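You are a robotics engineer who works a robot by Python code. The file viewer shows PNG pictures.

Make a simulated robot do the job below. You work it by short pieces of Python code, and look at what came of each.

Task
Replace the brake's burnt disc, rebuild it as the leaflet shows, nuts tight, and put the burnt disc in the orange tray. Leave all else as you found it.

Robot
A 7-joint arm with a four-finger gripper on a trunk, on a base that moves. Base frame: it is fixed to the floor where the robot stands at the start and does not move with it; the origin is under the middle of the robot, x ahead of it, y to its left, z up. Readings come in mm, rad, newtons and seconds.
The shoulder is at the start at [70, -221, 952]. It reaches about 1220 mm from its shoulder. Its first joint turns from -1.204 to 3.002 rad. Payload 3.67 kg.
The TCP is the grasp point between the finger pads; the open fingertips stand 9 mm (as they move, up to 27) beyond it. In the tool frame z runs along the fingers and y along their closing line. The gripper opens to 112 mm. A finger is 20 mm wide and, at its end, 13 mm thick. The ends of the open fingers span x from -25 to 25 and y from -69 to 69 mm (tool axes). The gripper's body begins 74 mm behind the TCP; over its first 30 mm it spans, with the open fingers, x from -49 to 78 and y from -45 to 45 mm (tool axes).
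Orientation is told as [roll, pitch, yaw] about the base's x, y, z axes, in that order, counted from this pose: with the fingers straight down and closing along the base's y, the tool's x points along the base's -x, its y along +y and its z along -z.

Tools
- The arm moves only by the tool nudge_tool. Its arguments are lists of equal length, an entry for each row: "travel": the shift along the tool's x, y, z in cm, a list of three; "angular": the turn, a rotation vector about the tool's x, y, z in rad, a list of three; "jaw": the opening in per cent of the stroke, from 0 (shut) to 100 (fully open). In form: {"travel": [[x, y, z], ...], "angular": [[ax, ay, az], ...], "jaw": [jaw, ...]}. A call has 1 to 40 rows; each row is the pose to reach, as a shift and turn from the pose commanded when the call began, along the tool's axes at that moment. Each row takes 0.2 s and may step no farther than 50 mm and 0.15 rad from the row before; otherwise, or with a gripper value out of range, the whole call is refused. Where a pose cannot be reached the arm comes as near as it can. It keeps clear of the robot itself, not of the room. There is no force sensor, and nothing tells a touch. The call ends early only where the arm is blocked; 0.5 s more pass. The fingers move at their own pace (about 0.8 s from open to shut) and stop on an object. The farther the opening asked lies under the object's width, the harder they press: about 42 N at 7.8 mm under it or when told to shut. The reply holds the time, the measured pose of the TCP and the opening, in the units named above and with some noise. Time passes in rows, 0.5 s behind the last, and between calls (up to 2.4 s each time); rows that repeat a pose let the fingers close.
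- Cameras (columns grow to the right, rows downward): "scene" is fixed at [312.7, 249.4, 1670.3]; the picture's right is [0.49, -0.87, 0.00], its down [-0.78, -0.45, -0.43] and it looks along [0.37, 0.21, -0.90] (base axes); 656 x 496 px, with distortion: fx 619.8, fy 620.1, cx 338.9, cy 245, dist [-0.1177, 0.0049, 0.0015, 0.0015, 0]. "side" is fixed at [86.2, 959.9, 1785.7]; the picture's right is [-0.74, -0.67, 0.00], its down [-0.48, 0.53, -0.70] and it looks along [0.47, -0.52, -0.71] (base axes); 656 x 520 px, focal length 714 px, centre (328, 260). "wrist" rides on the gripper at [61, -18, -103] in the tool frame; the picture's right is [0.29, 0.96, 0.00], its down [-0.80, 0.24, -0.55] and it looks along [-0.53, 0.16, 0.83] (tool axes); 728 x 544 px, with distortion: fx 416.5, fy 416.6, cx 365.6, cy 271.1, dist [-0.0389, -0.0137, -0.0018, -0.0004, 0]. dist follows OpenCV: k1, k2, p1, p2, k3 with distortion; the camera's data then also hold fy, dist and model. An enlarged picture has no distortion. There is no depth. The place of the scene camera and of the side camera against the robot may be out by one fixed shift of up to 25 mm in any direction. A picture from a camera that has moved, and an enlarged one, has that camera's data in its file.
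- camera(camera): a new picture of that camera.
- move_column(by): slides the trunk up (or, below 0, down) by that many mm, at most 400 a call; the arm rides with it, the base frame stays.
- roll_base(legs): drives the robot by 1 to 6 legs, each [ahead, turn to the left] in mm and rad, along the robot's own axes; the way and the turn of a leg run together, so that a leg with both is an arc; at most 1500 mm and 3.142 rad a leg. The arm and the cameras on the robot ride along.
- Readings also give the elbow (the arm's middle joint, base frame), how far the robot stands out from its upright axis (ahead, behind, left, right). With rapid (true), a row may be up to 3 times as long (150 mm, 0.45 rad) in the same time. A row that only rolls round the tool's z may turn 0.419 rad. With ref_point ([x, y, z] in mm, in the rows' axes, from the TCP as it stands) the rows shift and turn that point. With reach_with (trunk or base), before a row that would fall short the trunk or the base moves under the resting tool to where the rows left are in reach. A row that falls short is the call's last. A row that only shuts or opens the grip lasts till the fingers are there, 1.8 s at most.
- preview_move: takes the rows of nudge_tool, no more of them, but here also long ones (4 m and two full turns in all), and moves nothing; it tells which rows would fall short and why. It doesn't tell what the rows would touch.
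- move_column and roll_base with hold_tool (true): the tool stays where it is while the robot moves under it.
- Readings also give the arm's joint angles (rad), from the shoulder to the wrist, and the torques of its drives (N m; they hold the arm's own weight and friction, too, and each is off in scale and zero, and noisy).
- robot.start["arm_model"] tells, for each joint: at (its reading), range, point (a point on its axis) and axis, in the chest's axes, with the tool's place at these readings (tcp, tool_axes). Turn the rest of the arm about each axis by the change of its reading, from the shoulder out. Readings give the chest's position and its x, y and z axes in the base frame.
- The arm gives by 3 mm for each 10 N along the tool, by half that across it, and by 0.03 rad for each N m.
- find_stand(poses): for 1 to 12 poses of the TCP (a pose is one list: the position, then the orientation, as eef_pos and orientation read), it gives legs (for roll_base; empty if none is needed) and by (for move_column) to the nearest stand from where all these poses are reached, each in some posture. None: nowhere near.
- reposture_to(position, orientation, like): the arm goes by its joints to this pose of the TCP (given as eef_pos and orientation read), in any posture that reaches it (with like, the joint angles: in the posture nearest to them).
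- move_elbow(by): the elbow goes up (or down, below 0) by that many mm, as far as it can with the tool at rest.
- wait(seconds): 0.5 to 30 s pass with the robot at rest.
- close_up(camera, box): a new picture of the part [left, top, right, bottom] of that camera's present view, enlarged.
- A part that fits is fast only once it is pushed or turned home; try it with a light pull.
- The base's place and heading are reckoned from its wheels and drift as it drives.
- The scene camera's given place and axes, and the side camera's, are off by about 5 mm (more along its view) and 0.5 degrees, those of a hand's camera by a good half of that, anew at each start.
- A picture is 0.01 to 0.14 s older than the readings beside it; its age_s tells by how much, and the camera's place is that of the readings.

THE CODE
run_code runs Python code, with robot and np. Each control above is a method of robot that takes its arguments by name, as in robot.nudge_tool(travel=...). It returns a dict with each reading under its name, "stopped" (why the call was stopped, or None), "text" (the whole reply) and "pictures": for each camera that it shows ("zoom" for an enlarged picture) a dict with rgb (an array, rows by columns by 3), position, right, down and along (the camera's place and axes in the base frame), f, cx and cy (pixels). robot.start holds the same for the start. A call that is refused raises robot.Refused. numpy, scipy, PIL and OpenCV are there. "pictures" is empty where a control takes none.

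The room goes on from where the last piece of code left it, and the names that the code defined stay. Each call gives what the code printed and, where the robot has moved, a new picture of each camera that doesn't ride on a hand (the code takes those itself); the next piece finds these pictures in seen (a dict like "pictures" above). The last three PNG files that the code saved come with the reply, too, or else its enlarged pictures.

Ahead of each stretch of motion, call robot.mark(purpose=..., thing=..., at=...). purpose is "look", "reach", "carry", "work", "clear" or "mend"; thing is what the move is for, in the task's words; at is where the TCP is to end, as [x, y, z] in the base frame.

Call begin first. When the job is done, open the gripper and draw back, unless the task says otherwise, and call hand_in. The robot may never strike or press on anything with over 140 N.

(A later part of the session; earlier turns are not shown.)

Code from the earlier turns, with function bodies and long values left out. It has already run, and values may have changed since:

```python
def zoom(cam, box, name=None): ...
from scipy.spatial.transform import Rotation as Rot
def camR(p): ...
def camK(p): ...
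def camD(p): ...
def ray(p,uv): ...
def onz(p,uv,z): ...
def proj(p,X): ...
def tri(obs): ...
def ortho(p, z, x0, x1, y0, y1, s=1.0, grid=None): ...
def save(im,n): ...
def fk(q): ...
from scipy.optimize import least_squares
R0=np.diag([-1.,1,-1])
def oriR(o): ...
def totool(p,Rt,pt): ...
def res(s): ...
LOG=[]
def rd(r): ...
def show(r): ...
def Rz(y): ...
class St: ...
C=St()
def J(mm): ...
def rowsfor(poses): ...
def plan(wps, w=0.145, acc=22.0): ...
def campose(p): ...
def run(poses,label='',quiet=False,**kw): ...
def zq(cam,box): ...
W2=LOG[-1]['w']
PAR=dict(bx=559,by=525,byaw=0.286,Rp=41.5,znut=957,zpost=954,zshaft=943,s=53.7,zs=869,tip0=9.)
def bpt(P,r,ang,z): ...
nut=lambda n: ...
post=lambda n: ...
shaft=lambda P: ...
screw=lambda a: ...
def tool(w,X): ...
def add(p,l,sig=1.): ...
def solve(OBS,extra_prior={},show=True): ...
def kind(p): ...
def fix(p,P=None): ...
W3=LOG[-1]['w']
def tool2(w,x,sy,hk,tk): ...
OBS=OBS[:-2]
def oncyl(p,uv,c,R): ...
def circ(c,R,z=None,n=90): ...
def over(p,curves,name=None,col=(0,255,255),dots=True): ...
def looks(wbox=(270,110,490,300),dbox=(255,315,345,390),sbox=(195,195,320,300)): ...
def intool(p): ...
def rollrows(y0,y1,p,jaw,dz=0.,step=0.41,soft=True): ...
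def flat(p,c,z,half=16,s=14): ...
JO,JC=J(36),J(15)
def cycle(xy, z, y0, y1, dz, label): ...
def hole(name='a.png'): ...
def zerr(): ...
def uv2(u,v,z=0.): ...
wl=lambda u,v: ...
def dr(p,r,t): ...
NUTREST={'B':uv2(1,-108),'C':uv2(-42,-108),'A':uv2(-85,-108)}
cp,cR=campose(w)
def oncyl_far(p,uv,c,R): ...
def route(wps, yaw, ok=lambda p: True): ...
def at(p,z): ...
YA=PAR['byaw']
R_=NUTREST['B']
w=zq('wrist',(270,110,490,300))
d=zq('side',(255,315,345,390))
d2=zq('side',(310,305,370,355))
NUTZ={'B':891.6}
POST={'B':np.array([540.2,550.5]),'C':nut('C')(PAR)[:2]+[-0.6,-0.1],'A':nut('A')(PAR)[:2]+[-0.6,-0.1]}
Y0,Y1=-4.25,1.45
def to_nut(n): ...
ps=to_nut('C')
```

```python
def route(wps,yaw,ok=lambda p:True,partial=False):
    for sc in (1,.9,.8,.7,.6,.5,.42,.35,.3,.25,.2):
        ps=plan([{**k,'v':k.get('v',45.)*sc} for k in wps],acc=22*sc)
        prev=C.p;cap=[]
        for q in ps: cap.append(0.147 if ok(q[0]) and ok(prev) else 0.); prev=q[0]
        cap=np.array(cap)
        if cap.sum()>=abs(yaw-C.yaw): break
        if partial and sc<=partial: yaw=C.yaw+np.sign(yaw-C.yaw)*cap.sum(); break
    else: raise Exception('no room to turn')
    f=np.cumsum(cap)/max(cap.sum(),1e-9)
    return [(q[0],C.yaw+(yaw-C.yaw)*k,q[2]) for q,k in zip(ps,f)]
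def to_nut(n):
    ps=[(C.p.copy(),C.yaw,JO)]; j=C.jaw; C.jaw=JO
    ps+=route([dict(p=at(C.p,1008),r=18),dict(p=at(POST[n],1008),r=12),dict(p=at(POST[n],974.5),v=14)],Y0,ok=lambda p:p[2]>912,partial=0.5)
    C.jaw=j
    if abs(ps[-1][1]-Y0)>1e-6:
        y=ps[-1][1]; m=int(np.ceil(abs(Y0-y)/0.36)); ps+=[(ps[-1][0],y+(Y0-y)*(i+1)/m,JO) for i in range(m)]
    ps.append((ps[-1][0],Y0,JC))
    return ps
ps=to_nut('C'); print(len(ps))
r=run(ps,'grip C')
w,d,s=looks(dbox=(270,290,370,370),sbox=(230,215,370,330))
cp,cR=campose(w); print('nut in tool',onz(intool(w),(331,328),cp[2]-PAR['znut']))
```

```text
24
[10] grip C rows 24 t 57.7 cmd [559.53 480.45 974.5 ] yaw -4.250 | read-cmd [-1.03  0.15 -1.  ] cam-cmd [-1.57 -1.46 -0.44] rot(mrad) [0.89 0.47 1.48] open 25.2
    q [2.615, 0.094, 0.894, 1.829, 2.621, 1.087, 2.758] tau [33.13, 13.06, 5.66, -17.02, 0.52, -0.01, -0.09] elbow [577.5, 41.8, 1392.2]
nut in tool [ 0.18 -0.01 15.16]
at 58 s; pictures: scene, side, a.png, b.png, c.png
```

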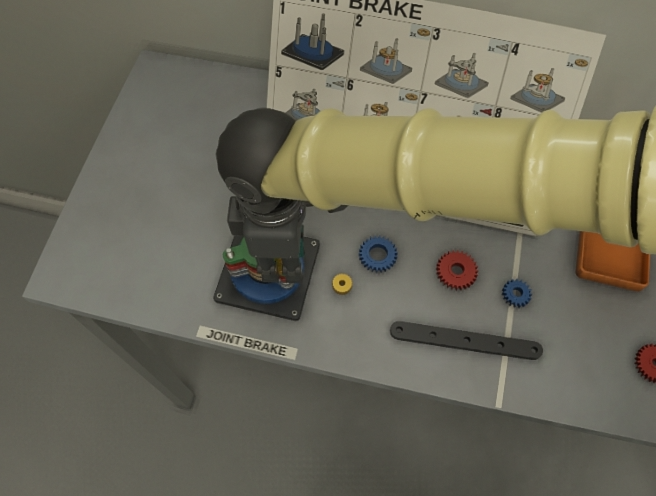

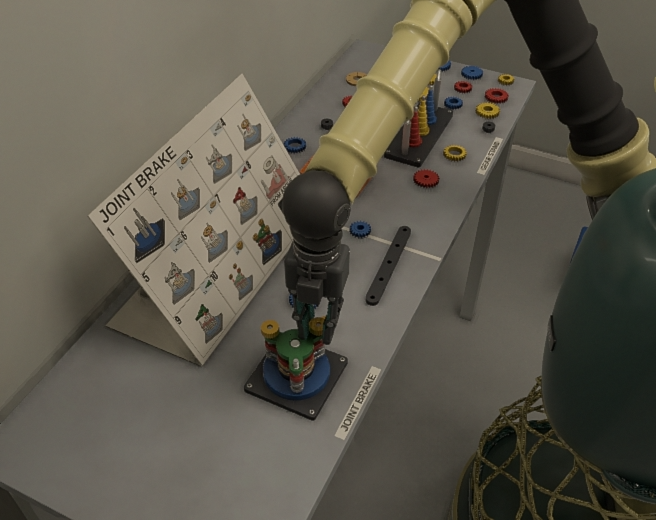

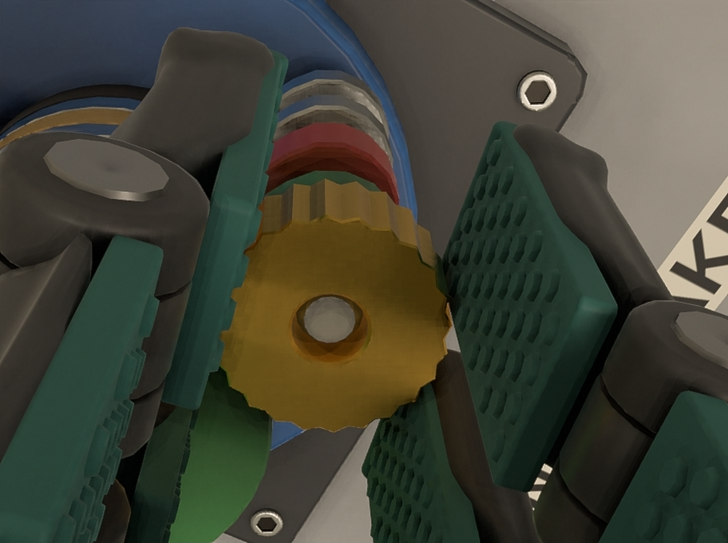

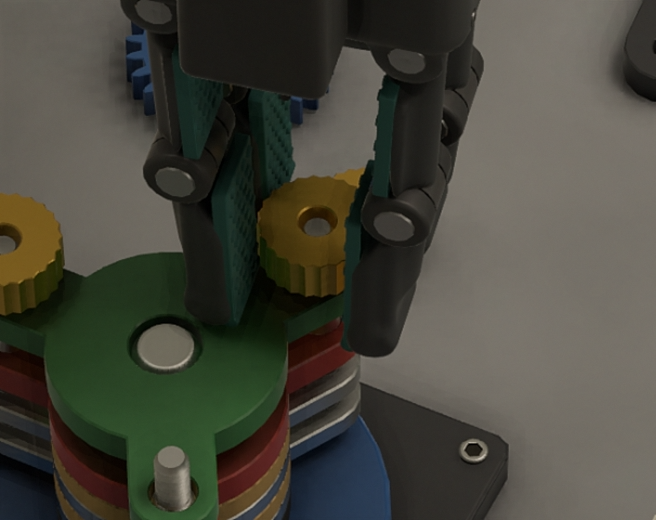

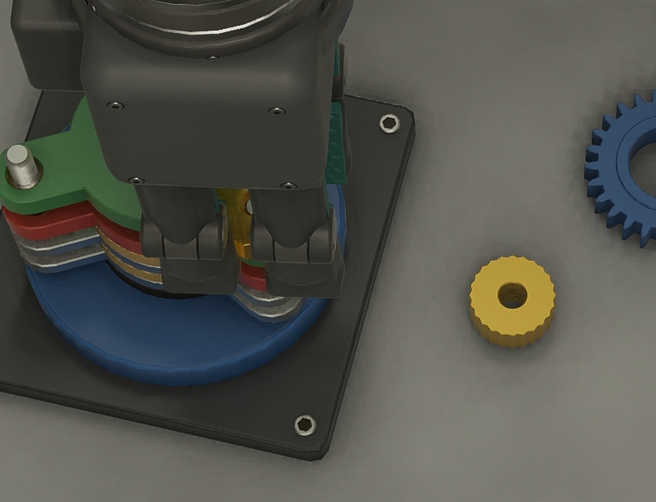

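```python
POST['C']=np.array([559.2,480.3])
def unscrew(n,first=1,last=4):
    for k in range(first,last+1):
        zg=974.8+1.25*(k-1); dz=2.0 if k<4 else 3.5
        robot.mark(purpose='work',thing='nut',at=list(POST[n])+[zg+dz])
        if k==1: r=run(rollrows(C.yaw,Y1,at(POST[n],C.p[2]),JC,dz=dz),f'unscrew {n}1') if False else run([(at(POST[n],C.p[2]),C.yaw+0.1,JC)]+rollrows(C.yaw+0.1,Y1,at(POST[n],C.p[2]),JC,dz=dz),f'unscrew {n}1')
        else: r=cycle(POST[n],zg,Y0,Y1,dz,f'unscrew {n}{k}')
        hole(f'h{k}.png'); print('zerr',round(zerr(),2))
        if r['stopped'] or (k>=4 and zerr()>-1.0): break
unscrew('C')
def strip(idx,name='a.png'): save(np.hstack([LOG[i]['hz']['rgb'][110:350,170:400] for i in idx]),name)
strip([3,4,5,7]+list(range(len(LOG)-4,len(LOG)))[:0],'a.png'); strip(range(len(LOG)-4,len(LOG)),'b.png')
```

```text
[11] unscrew C1 rows 17 t 61.5 cmd [559.2 480.3 976.5] yaw 1.450 | read-cmd [-0.4 -0.1 -1.5] cam-cmd [ 0.44  0.81 -0.4 ] rot(mrad) [1.31 1.53 4.48] open 24.9
    q [1.881, 0.298, 1.723, 1.829, 1.923, 1.719, -2.424] tau [49.04, 2.38, 14.79, -5.49, 0.71, -0.32, 0.0] elbow [800.1, 70.8, 1113.4]
zerr -0.95
[12] unscrew C2 rows 34 t 69.8 cmd [559.2  480.3  978.05] yaw 1.450 | read-cmd [ 0.9  -0.4  -0.25] cam-cmd [ 0.56 -0.56  0.33] rot(mrad) [-4.03  2.88  6.78] open 25.7
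    q [1.868, 0.293, 1.742, 1.824, 1.918, 1.742, -2.424] tau [46.02, 1.35, 13.54, -8.27, -0.5, -0.62, -0.03] elbow [799.3, 74.4, 1108.1]
zerr 0.04
[13] unscrew C3 rows 34 t 77.8 cmd [559.2 480.3 979.3] yaw 1.450 | read-cmd [ 0.6  0.1 -0.3] cam-cmd [ 1.01 -0.35 -0.91] rot(mrad) [ 0.31 -2.36  0.24] open 25.1
    q [1.895, 0.298, 1.717, 1.826, 1.934, 1.716, -2.428] tau [47.04, 2.01, 13.88, -5.68, 0.8, 0.13, 0.02] elbow [793.7, 71.9, 1117.9]
zerr -0.6
[14] unscrew C4 rows 34 t 85.9 cmd [559.2  480.3  982.05] yaw 1.450 | read-cmd [ 0.6   0.2  -2.55] cam-cmd [-0.18  0.41 -3.01] rot(mrad) [-2.84  1.33  1.92] open 25.1
    q [1.881, 0.295, 1.733, 1.822, 1.927, 1.733, -2.423] tau [50.23, 0.78, 15.22, -8.03, 0.36, -0.53, 0.09] elbow [794.3, 73.6, 1109.7]
zerr -2.78
at 86 s; pictures: scene, side, h4.png, a.png, b.png
```

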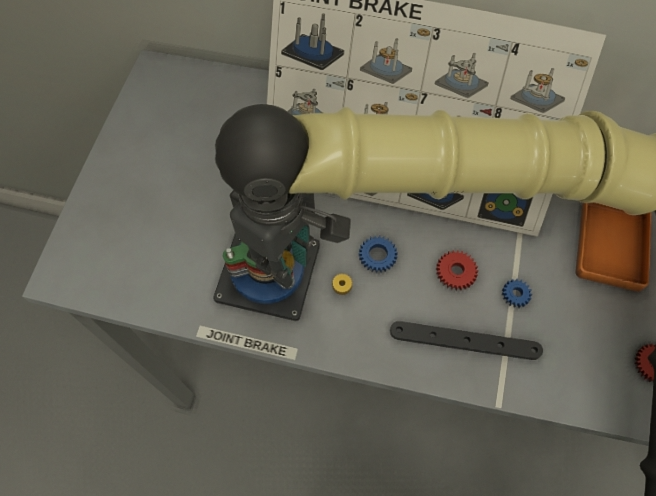

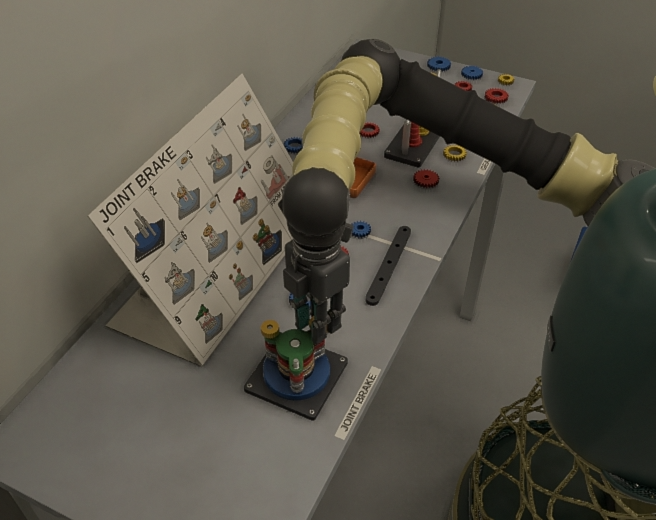

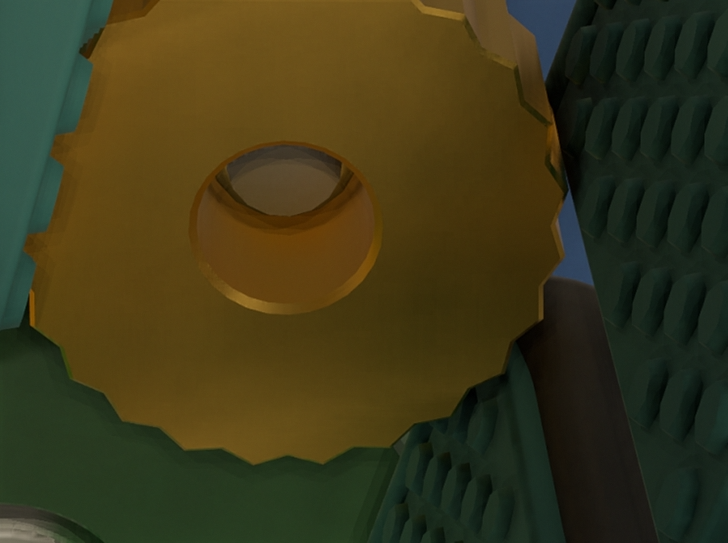

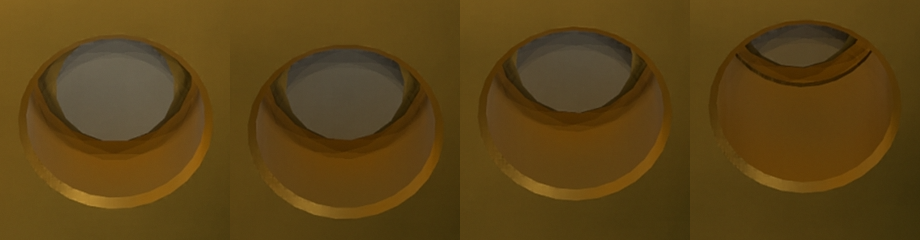

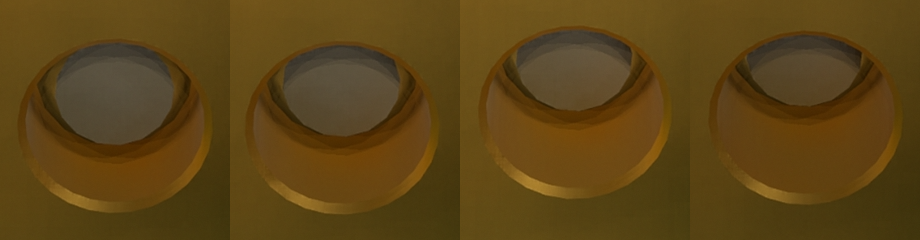

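```python
unscrew('C',5,5)
strip(range(len(LOG)-4,len(LOG)),'b.png')
```

```text
[15] unscrew C5 rows 34 t 94.0 cmd [559.2 480.3 983.3] yaw 1.450 | read-cmd [ 0.6 -0.2  0.7] cam-cmd [-1.42 -1.05  0.79] rot(mrad) [ 0.36 -2.66  1.2 ] open 25.1
    q [1.897, 0.297, 1.719, 1.822, 1.936, 1.721, -2.426] tau [44.87, 2.09, 13.65, -6.18, 0.23, -0.12, 0.1] elbow [796.6, 68.2, 1120.8]
zerr 0.75
at 94 s; pictures: scene, side, h5.png, b.png
```

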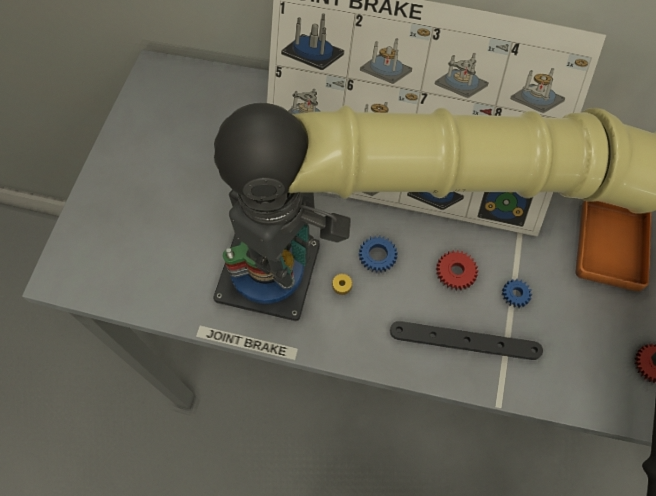

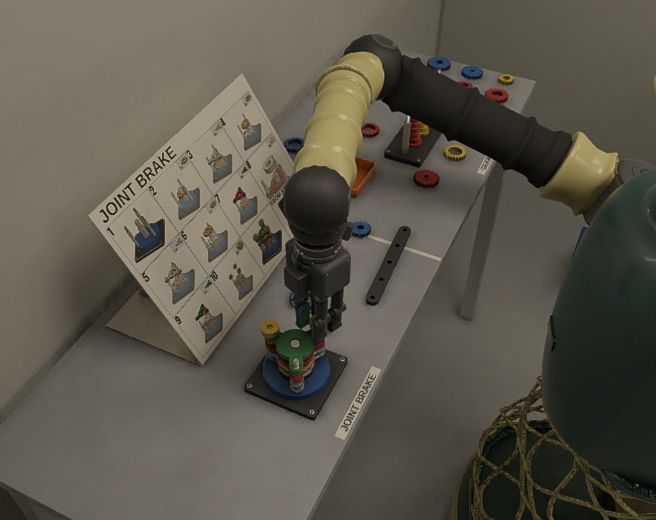

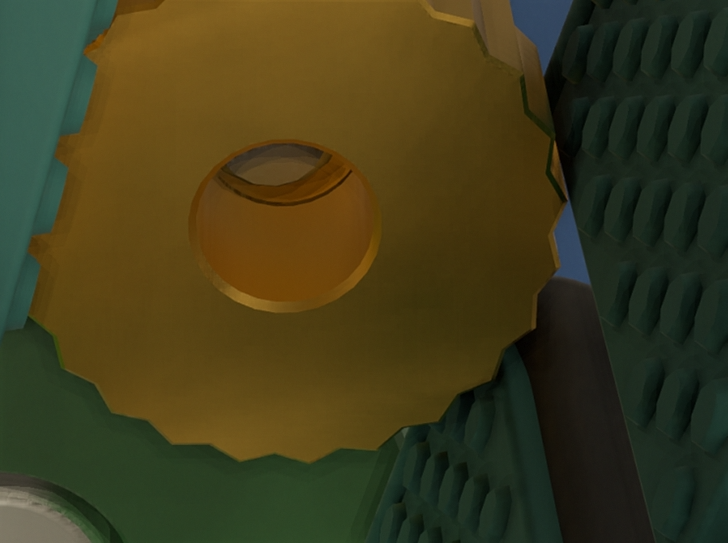

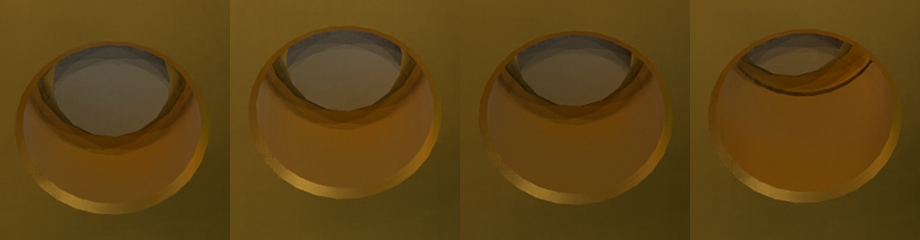

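```python
def nut_away(n,zset):
    R_=NUTREST[n]
    robot.mark(purpose='carry',thing='nut',at=list(R_[:2])+[zset])
    ps=route([dict(p=at(C.p,C.p[2]+12),v=6),dict(p=at(C.p,1012),r=14),dict(p=at(R_,1012),r=35),dict(p=at(R_,902)),dict(p=at(R_,zset),v=7)],YA,ok=lambda p:p[2]>945)
    return run(ps,'set '+n)
r=nut_away('C',890.0)
w=zq('wrist',(270,110,490,300)); save(w['rgb'],'a.png')
d=zq('side',(255,315,345,390)); save(d['rgb'],'b.png'); s=zq('scene',(210,195,310,285)); save(s['rgb'],'c.png')
```

```text
[16] set C rows 15 t 97.3 cmd [558.96 405.87 890.  ] yaw 0.270 | read-cmd [-0.56 -0.37  0.3 ] cam-cmd [-1.56 -0.51  1.26] rot(mrad) [-3.45  0.54 -1.66] open 25.1
    q [1.965, 0.435, 1.503, 2.065, 1.934, 1.494, -1.218] tau [41.97, 1.32, 12.13, -7.25, 0.06, -0.17, 0.12] elbow [810.6, -0.7, 1136.3]
at 97 s; pictures: scene, side, a.png, b.png, c.png
```

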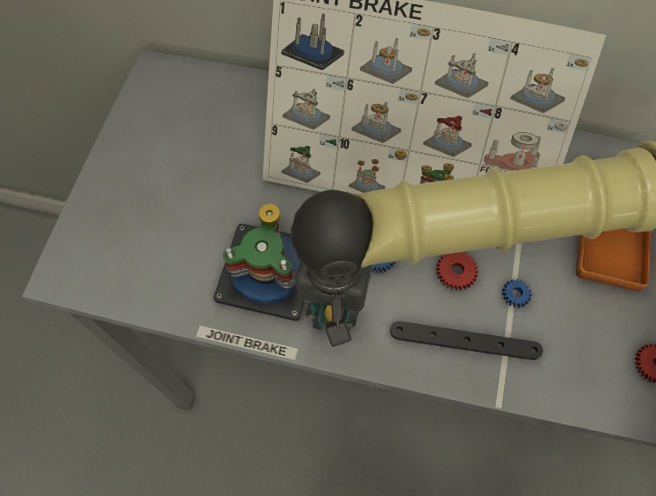

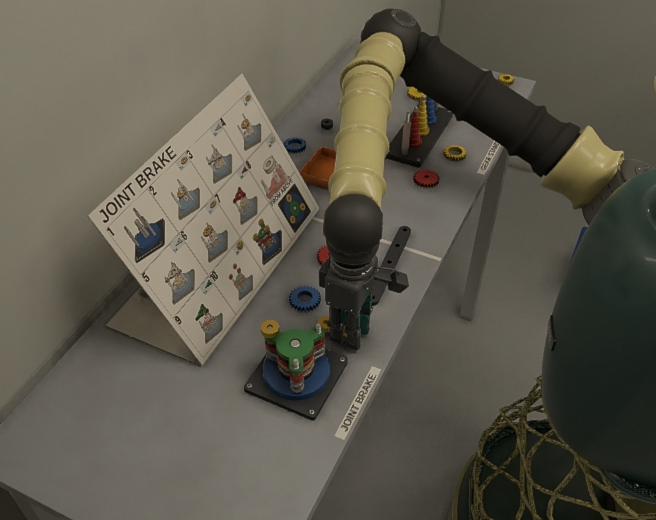

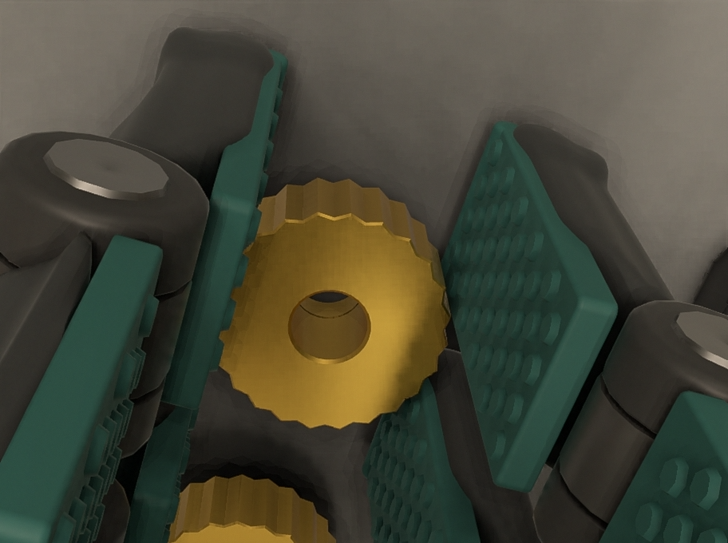

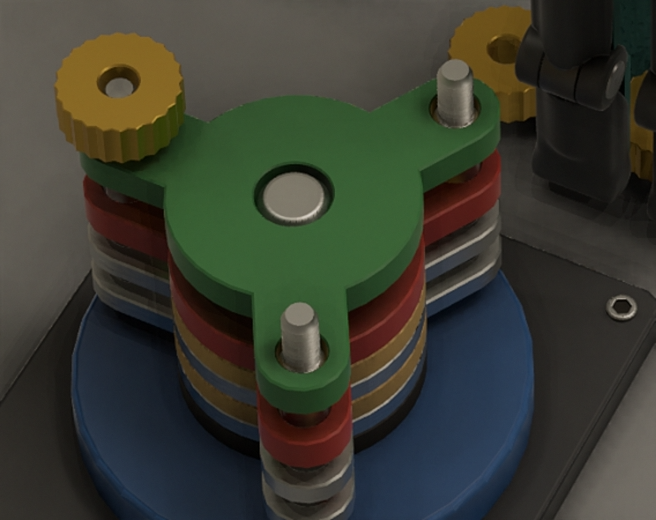

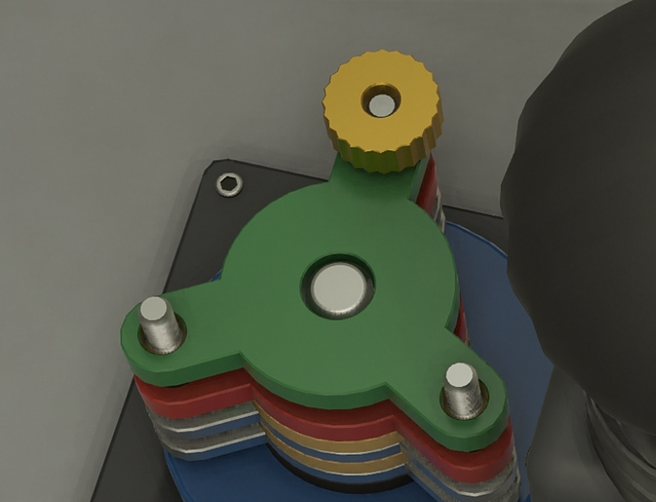

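```python
NUTZ['C']=890.7
POST['A']=np.array([610.3,532.1])
robot.mark(purpose='reach',thing='nut',at=list(POST['A'])+[974.5])
r=run(to_nut('A'),'grip A')
w,d,s=looks(dbox=(225,290,325,370),sbox=(215,165,335,265))
cp,cR=campose(w); print('nut in tool',onz(intool(w),(331,328),cp[2]-PAR['znut']))
```

```text
[17] grip A rows 25 t 103.3 cmd [610.3 532.1 974.5] yaw -4.250 | read-cmd [0.5 0.6 0.5] cam-cmd [0.21 0.43 1.51] rot(mrad) [ 3.66 -1.32 -1.97] open 25.1
    q [2.601, -0.021, 0.764, 1.653, 2.747, 1.096, 2.583] tau [37.6, 14.33, 5.24, -16.73, 1.02, -0.1, 0.05] elbow [552.7, 93.2, 1388.7]
nut in tool [-0.78  0.3  17.11]
at 103 s; pictures: scene, side, a.png, b.png, c.png
```

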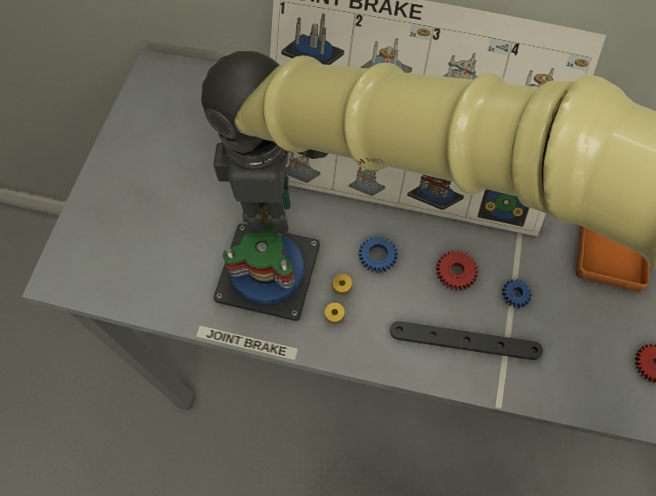

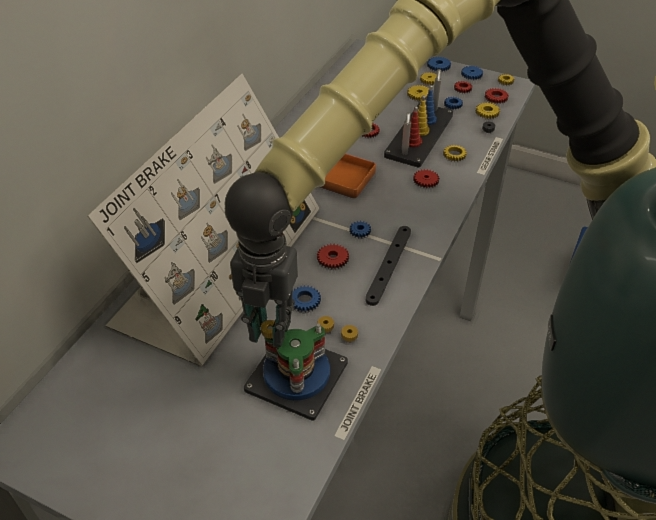

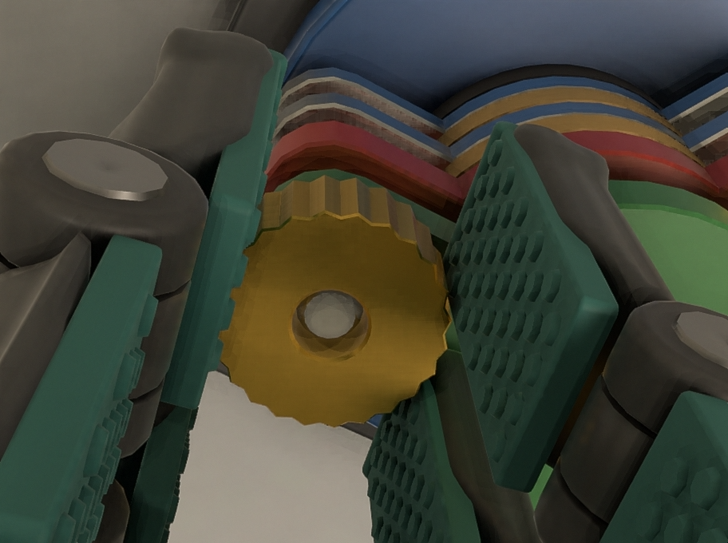

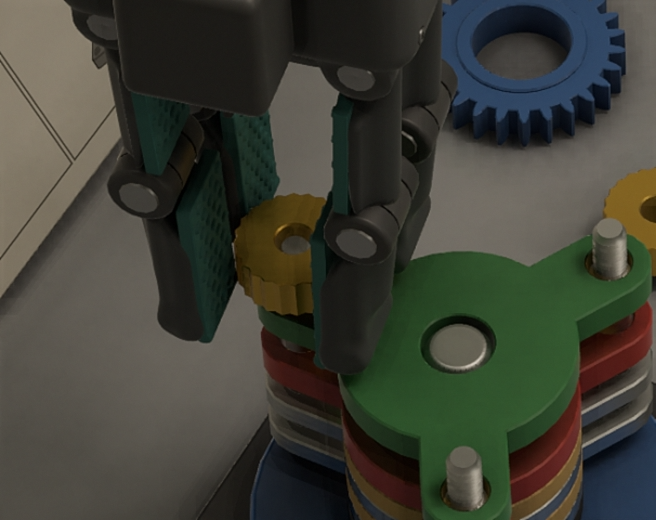

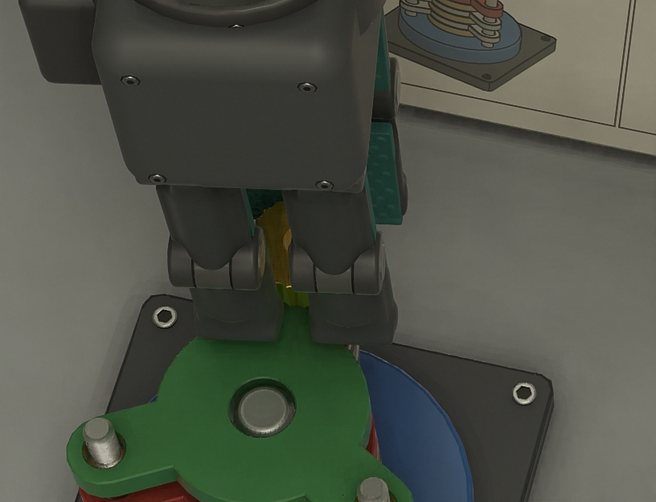

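```python
POST['A']=np.array([610.6,532.3])
unscrew('A',1,5)
strip(range(len(LOG)-4,len(LOG)),'b.png')
```

```text
[18] unscrew A1 rows 17 t 107.1 cmd [610.6 532.3 976.5] yaw 1.450 | read-cmd [-0.1  0.2 -0.4] cam-cmd [ 0.14 -0.21 -0.88] rot(mrad) [-1.48  1.33 -1.46] open 25.1
    q [1.874, 0.25, 1.686, 1.649, 1.885, 1.731, -2.559] tau [49.96, 1.73, 13.97, -5.08, 0.45, -0.47, 0.23] elbow [789.8, 95.5, 1110.6]
zerr -0.64
[19] unscrew A2 rows 34 t 115.1 cmd [610.6  532.3  978.05] yaw 1.450 | read-cmd [ 0.    0.9  -0.95] cam-cmd [-0.28 -0.42 -1.14] rot(mrad) [-1.36 -0.75  0.56] open 25.1
    q [1.869, 0.25, 1.695, 1.651, 1.88, 1.737, -2.557] tau [51.96, 1.94, 14.45, -5.4, 0.43, -0.38, 0.04] elbow [789.0, 93.8, 1108.0]
zerr -1.05
[20] unscrew A3 rows 34 t 123.1 cmd [610.6 532.3 979.3] yaw 1.450 | read-cmd [ 0.  -0.1 -1.4] cam-cmd [ 1.05 -0.85 -0.99] rot(mrad) [1.65 0.69 4.23] open 25.0
    q [1.866, 0.251, 1.702, 1.651, 1.876, 1.74, -2.559] tau [49.84, 3.5, 14.64, -4.25, 0.52, 0.12, 0.14] elbow [788.5, 95.8, 1105.1]
zerr -1.19
[21] unscrew A4 rows 34 t 131.1 cmd [610.6  532.3  982.05] yaw 1.450 | read-cmd [-0.3   0.4  -2.35] cam-cmd [-0.92 -0.57 -1.76] rot(mrad) [-5.05  0.59 -2.61] open 25.8
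    q [1.859, 0.246, 1.714, 1.646, 1.873, 1.758, -2.552] tau [54.33, 3.4, 16.14, -8.18, -1.25, -0.48, 0.32] elbow [791.5, 100.1, 1101.9]
zerr -2.05
[22] unscrew A5 rows 34 t 139.2 cmd [610.6 532.3 983.3] yaw 1.450 | read-cmd [-0.2  0.9  0.3] cam-cmd [-0.89 -0.27  0.17] rot(mrad) [ 0.82  1.68 -1.62] open 25.4
    q [1.859, 0.246, 1.719, 1.642, 1.871, 1.759, -2.553] tau [48.27, 3.54, 12.64, -4.22, 0.06, -0.03, 0.01] elbow [791.5, 100.1, 1101.9]
zerr 0.23
at 139 s; pictures: scene, side, h4.png, h5.png, b.png
```

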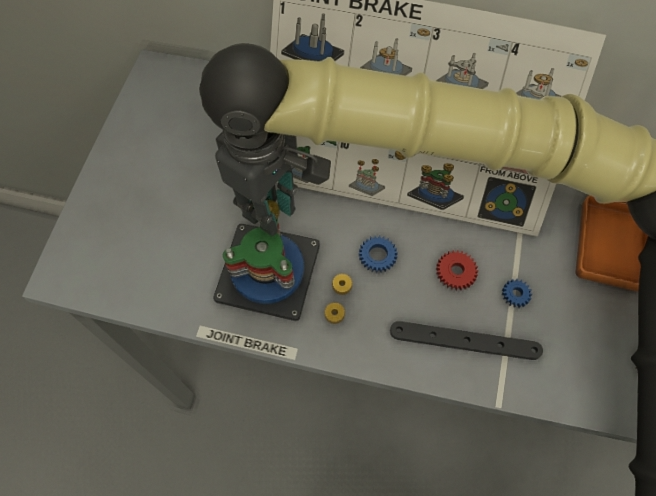

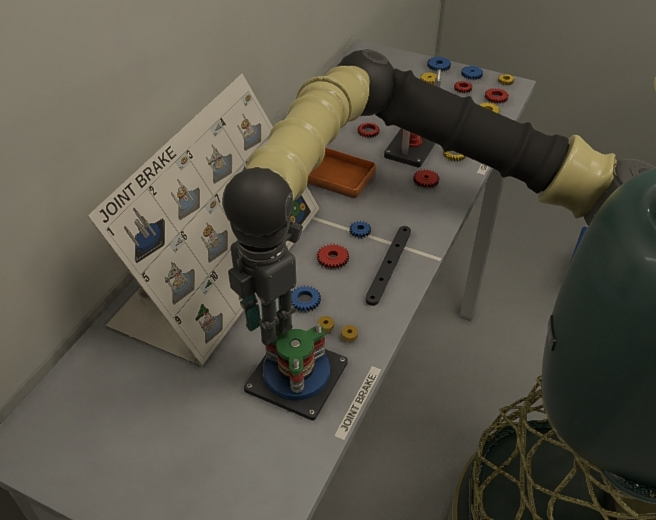

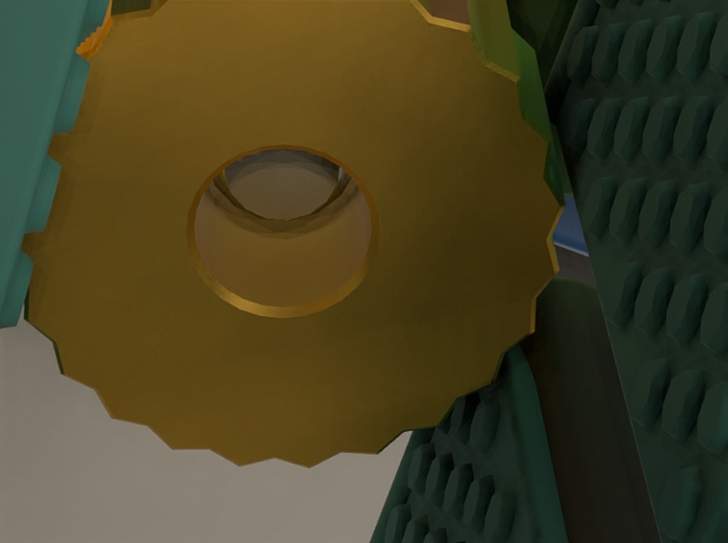

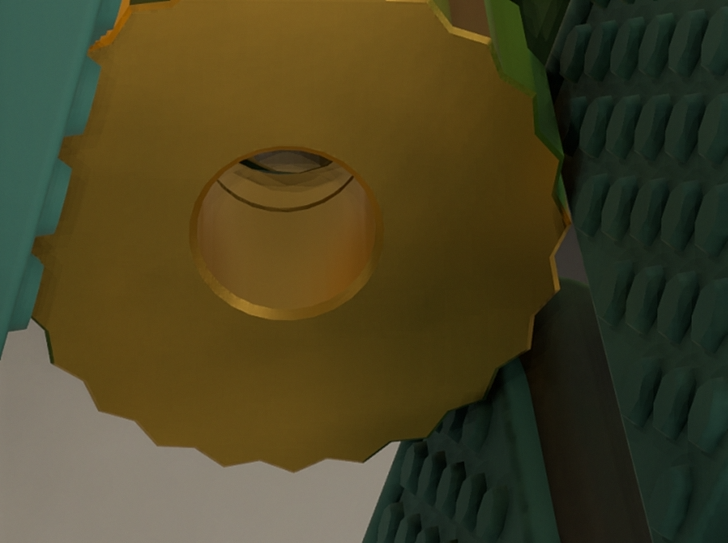

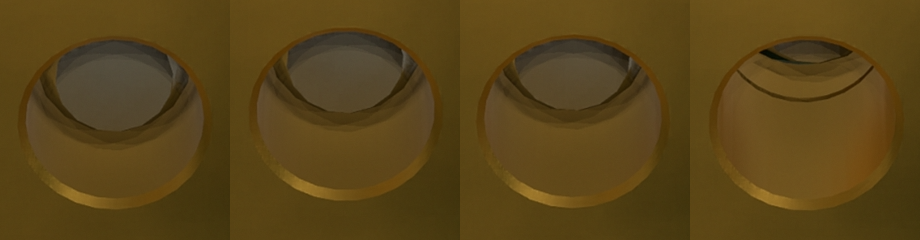

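```python
r=nut_away('A',889.2)
w=zq('wrist',(270,110,490,300)); save(w['rgb'],'a.png')
dG=zq('side',(255,315,345,390)); save(dG['rgb'],'b.png'); sG=zq('scene',(210,195,310,285)); save(sG['rgb'],'c.png')
```

```text
[23] set A rows 13 t 142.3 cmd [517.52 394.41 889.2 ] yaw 0.270 | read-cmd [-0.02  0.49 -0.3 ] cam-cmd [-1.38 -0.76  0.89] rot(mrad) [ 0.81 -3.02 -0.75] open 24.6
    q [2.018, 0.403, 1.48, 2.129, 1.963, 1.435, -1.14] tau [39.42, 0.5, 10.43, -8.58, -0.01, -0.19, 0.16] elbow [796.0, 5.1, 1164.2]
at 142 s; pictures: scene, side, a.png, b.png, c.png
```

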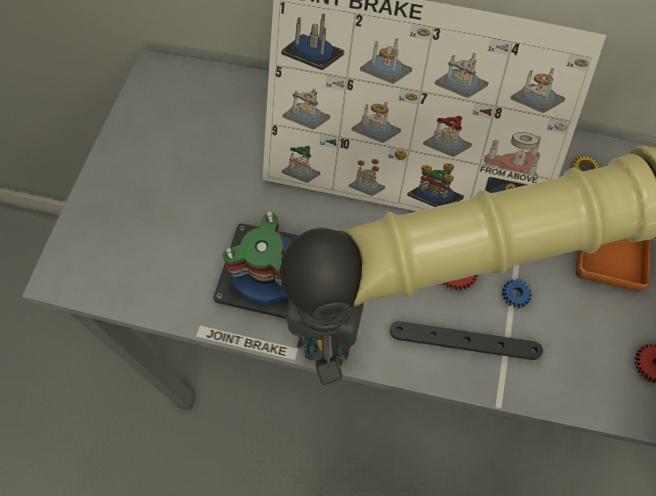

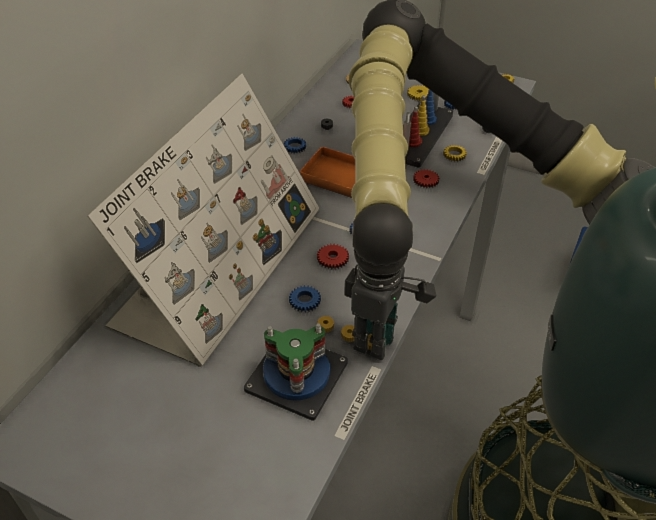

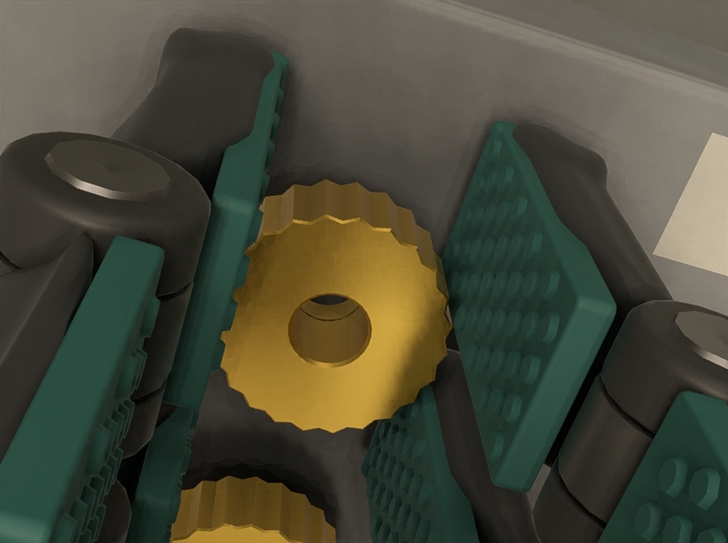

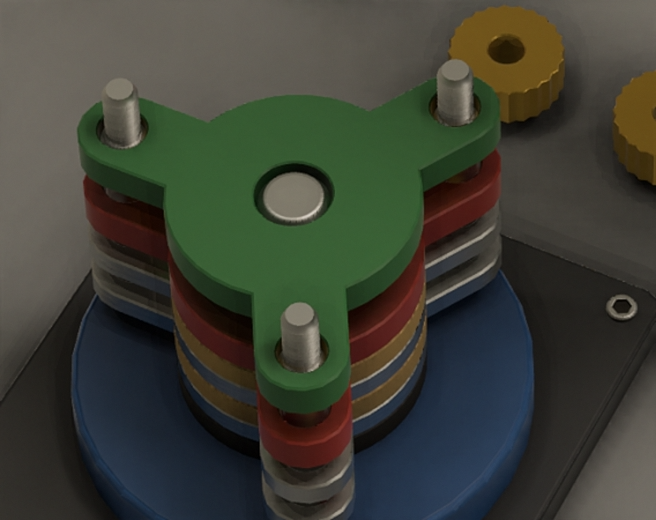

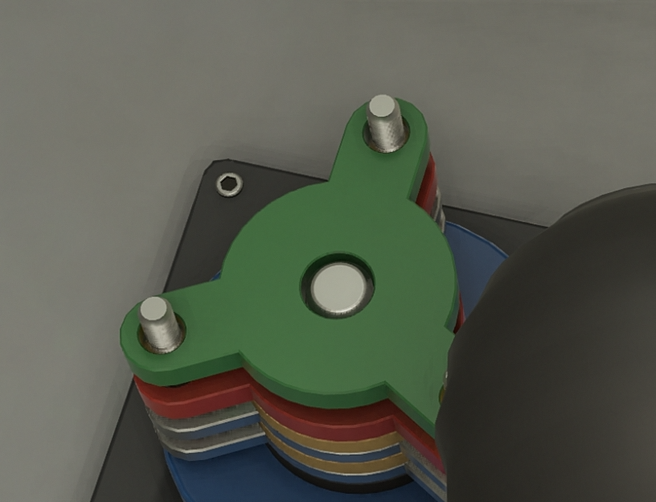

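```python
PICS={}
def regpic(w,name):
    PICS[tuple(np.round(w['position'],1))]=name
    for k in 'xyzabc': PAR.setdefault(name+k,0.)
_fix0=fix
def fix(p,P=None):
    P=P or PAR; q=_fix0(p,P); n=PICS.get(tuple(np.round(p['position'],1)))
    if n and not p.get('raw'):
        cp,_=campose(p); dR=Rot.from_rotvec(np.array([P[n+a] for a in 'abc'])/1000).as_matrix()
        q['position']=cp+dR@(q['position']-cp)+np.array([P[n+a] for a in 'xyz'])
        for k in('right','down','along'): q[k]=dR@q[k]
    return q
def intool(p):
    cp,cR=campose(p); return totool(_fix0(p),cR,cp)
# pad observations are relative to the tool: keep them free of the per-picture offsets
for i,(p,f,uv,sig) in enumerate(OBS):
    if kind(p)=='wrist' and sig==2: OBS[i]=({**p,'raw':True},f,uv,sig)
regpic(W2,'W2');regpic(W3,'W3')
def priors():
    pr={'bx':(570.03,.15),'by':(521.0,.15),'Rp':(42.1,.1),'byaw':(0.270,.002),'znut':(958.95,.25)}
    for n in PICS.values():
        for k in 'xyz': pr[n+k]=(0,.7)
        for k in 'abc': pr[n+k]=(0,2.5)
    return pr
add(dG,[(post('A'),(120,89)),(post('B'),(299.5,315)),(post('C'),(454.5,69.5)),(shaft,(293.5,195.5)),(screw(225),(621,308))])
add(sG,[(post('A'),(382,105)),(post('B'),(153,308)),(shaft,(339,287)),(screw(45),(229,184))])
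solve(OBS,priors())
def plate(c,yaw,z,R=27.4,w=9.7,Rp=42.1,rh=6.3,rc=9.5):
    out=[];a0=np.arcsin(w/R)
    for k in range(3):
        a=yaw+k*2*np.pi/3; M=Rz(a)[:2,:2]
        t=np.linspace(a0,2*np.pi/3-a0,16); P=[np.stack([R*np.cos(t),R*np.sin(t)],1)]
        xs=np.linspace(R*np.cos(a0),Rp,6); P+=[np.stack([xs,np.full(6,w)],1),np.stack([xs,np.full(6,-w)],1)]
        t=np.linspace(-np.pi/2,np.pi/2,12); P.append(np.stack([Rp+w*np.cos(t),w*np.sin(t)],1))
        t=np.linspace(0,2*np.pi,14); P.append(np.stack([Rp+rh*np.cos(t),rh*np.sin(t)],1))
        if rc: t=np.linspace(0,2*np.pi/3,8); P.append(np.stack([rc*np.cos(t),rc*np.sin(t)],1))
        P=np.vstack(P)@M.T+np.array(c[:2]); out.append(np.c_[P,np.full(len(P),z)])
    return np.vstack(out)
bc=bpt(PAR,0,0,0);YA=PAR['byaw']
over(dG,[plate(bc,YA,942.1)],'a.png');over(sG,[plate(bc,YA,942.1)],'b.png');
```

```text
bx 570.12±0.1, by 521.04±0.1, byaw 0.2704, Rp 42.03±0.1, znut 958.97±0.2, zpost 956.64±0.3, zshaft 942.32±0.3, s 54.20±0.1, zs 868.63±0.5, tip0 9.02±0.2, scenex 1.66±1.5, sceney 18.73±1.5, scenez 1.83±2.1, scenea -2.20±1.8, sceneb -3.14±1.9, scenec -15.17±2.0, sidex 10.26±2.1, sidey 26.65±2.0, sidez 5.53±3.0, sidea 0.07±2.0, sideb 1.13±2.1, sidec -13.14±1.9, wristx -1.63±0.3, wristy -1.33±0.3, wristz -2.44±0.3, wrista -3.13±1.9, wristb 2.02±2.3, wristc -0.08±1.5, tip44 26.69±0.4, h44 22.14±0.1, W2x -0.18±0.4, W2y -0.26±0.3, W2z -0.55±0.4, W2a 0.05±1.9, W2b 0.40±2.1, W2c -0.32±1.8, W3x -0.41±0.2, W3y 0.02±0.2, W3z 0.64±0.4, W3a -0.59±2.1, W3b 0.49±2.1, W3c 1.80±1.9
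rms 0.50034183842001 worst [(np.int64(65), [0.0, -1.6]), (np.int64(60), [1.4, 0.5]), (np.int64(62), [-1.3, 0.7]), (np.int64(39), [-0.0, -1.2]), (np.int64(64), [-0.6, -1.1])]
at 142 s; pictures: a.png, b.png
```

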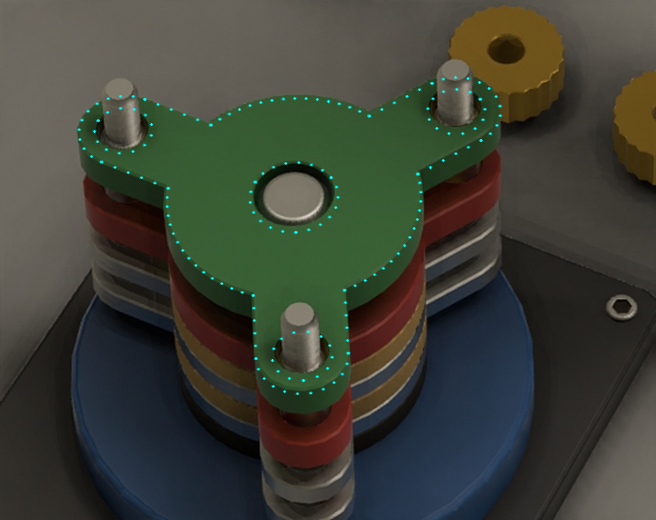

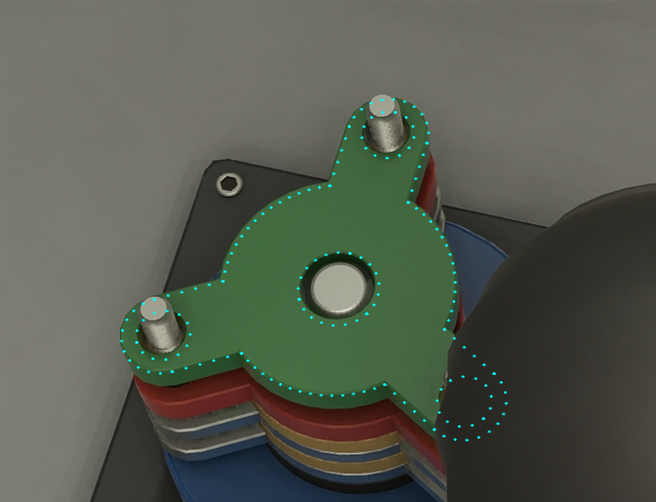

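```python
NUTZ['A']=889.6
YP=YA+np.pi/6; eB=np.array([np.cos(YA+2*np.pi/3),np.sin(YA+2*np.pi/3),0]); OFFP=11.5*eB
BC=np.array([570.07,521.02,0.])
robot.mark(purpose='reach',thing='green plate',at=list(at(BC+OFFP,957)))
def release_route(jrel,wps,yaw,ok=lambda p:True,**kw):
    ps=[(C.p.copy(),C.yaw,jrel)]; j=C.jaw; C.jaw=jrel
    ps+=route(wps,yaw,ok,**kw); C.jaw=j; return ps
ps=release_route(JO,[dict(p=at(C.p,925)),dict(p=at(C.p,1005),jaw=J(60),r=35),dict(p=at(BC+OFFP,1005),jaw=J(88),r=20),dict(p=at(BC+OFFP,975),v=15)],YP,ok=lambda p:p[2]>930)
r=run(ps,'over green')
w=zq('wrist',(150,40,620,390)); save(w['rgb'],'a.png'); LOG[-1]['wz']=w
d=zq('side',(245,305,355,400)); save(d['rgb'],'b.png')
for uv,y in(((499,122),12.6),((287,57),-12.6),((362,470),12.6)):
    o,dd=ray(intool(LOG[2]['wz']),uv); x=25 if uv[1]<200 else -25; print(o+dd*(x-o[0])/dd[0])
```

```text
[24] over green rows 9 t 144.9 cmd [561.87 529.08 975.  ] yaw 0.794 | read-cmd [-0.57  0.32  0.5 ] cam-cmd [-0.74 -0.25  0.45] rot(mrad) [-4.64 -3.63 -0.48] open 87.9
    q [1.983, 0.223, 1.587, 1.707, 1.981, 1.623, -1.847] tau [45.18, 4.76, 12.79, -7.26, 0.12, -0.16, 0.03] elbow [765.6, 99.5, 1158.2]
[25.   12.37 26.29]
[ 25.   -12.44  26.41]
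[-25.    12.29  27.08]
at 145 s; pictures: scene, side, a.png, b.png
```

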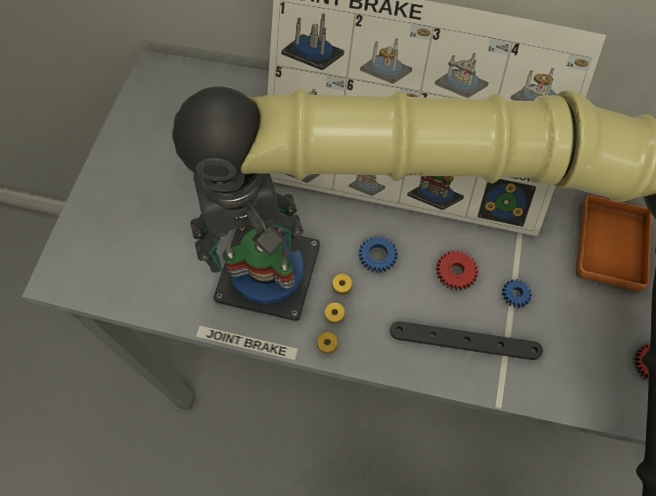

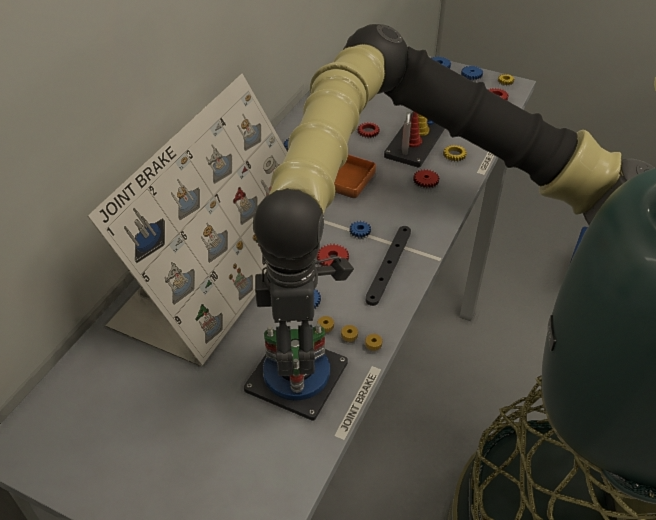

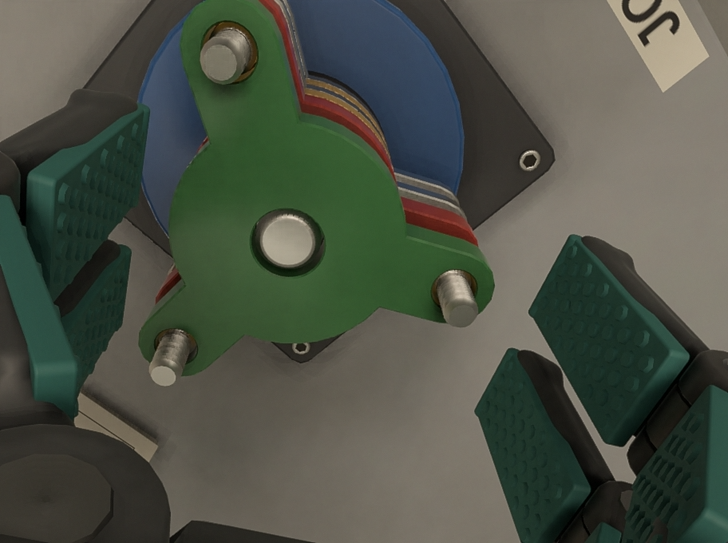

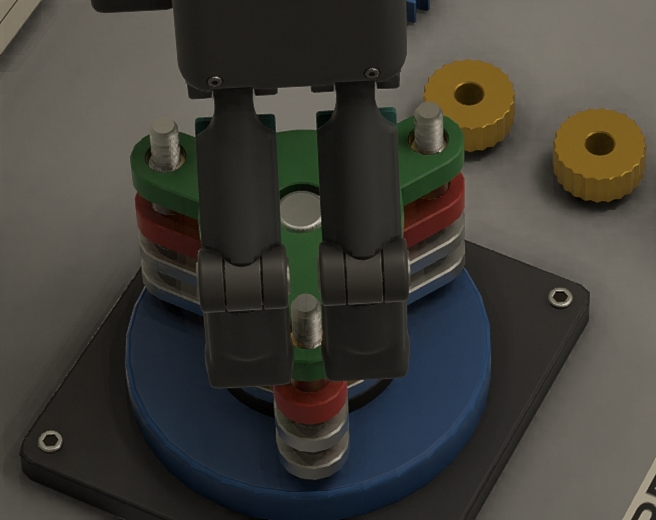

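```python
w=LOG[-1]['wz']; wt=intool(w)
for uv,x in(((150,108),25),((571,235),25),((529,313),5),((508,348),-5),((474,411),-25),((131,246),-5)):
    o,dd=ray(wt,uv); print(x,o+dd*(x-o[0])/dd[0], o+dd*(np.sign(dd[1])*44-o[1])/dd[1])
def handpose(w,feats,tilt=True):
    # true TCP place, from known points seen in a hand picture; tilt held near the reading
    q=intool(w); cp,cR=campose(w)
    def res(x):
        R=Rot.from_rotvec(x[3:]/1000).as_matrix()@cR; p=cp+x[:3]
        return np.r_[np.concatenate([proj(q,R.T@(np.array(X)-p))[0]-uv for X,uv in feats])/0.7,x[3:]/2.5,x[:3]/2]
    s=least_squares(res,np.zeros(6)); R=Rot.from_rotvec(s.x[3:]/1000).as_matrix()@cR
    e=Rot.from_matrix(R@(Rz(C.yaw)@R0).T).as_rotvec()*1000
    print('TCP by sight - cmd',cp+s.x[:3]-C.p,'rot',e,'res',np.abs(s.fun[:2*len(feats)]).max().round(1)); return cp+s.x[:3],R
PT={n:post(n)(PAR) for n in 'ABC'}; SF=shaft(PAR)
handpose(w,[(PT['C'],(219,62)),(PT['B'],(462,313)),(PT['A'],(164,376)),(SF,(288,241)),(screw(135)(PAR),(530,160)),(screw(45)(PAR),(301,347))]);
```

```text
25 [ 25.   -44.    17.95] [ 25.   -44.    17.94]
25 [25.   43.91 18.06] [24.95 44.   18.22]
5 [ 5.   44.54 19.08] [ 5.46 44.   18.04]
-5 [-5.   44.05 19.  ] [-4.95 44.   18.9 ]
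-25 [-25.    44.26  19.33] [-24.65  44.    18.82]
-5 [ -5.   -44.56  20.08] [ -3.57 -44.    17.28]
TCP by sight - cmd [-0.32  0.55  0.79] rot [-4.87 -4.66 -5.97] res 2.3
at 145 s; pictures: none, as the robot has not moved
```

```python
def tipz(o): return 26.8-(56-np.sqrt(56**2-(o/2-15)**2))
JP,JPO=J(66),J(87)
GZ={'green':935.3+tipz(77.3)}
ps=plan([dict(p=at(C.p,GZ['green']),v=9)]); ps.append((ps[-1][0],C.yaw,JP))
r=run(ps,'grip green')
WB=(150,20,620,370); DB=(245,305,355,400); SB=(190,190,330,320)
w,d,s=looks(WB,DB,SB)
```

```text
[25] grip green rows 4 t 146.4 cmd [561.87 529.08 956.86] yaw 0.794 | read-cmd [-0.17  0.62  1.34] cam-cmd [-1.36 -0.24  1.23] rot(mrad) [-4.83 -5.23 -2.63] open 77.5
    q [1.967, 0.225, 1.573, 1.724, 1.965, 1.604, -1.838] tau [45.56, 3.46, 13.0, -6.3, 0.52, -0.39, -0.06] elbow [773.7, 98.5, 1151.8]
at 146 s; pictures: scene, side, a.png, b.png, c.png
```

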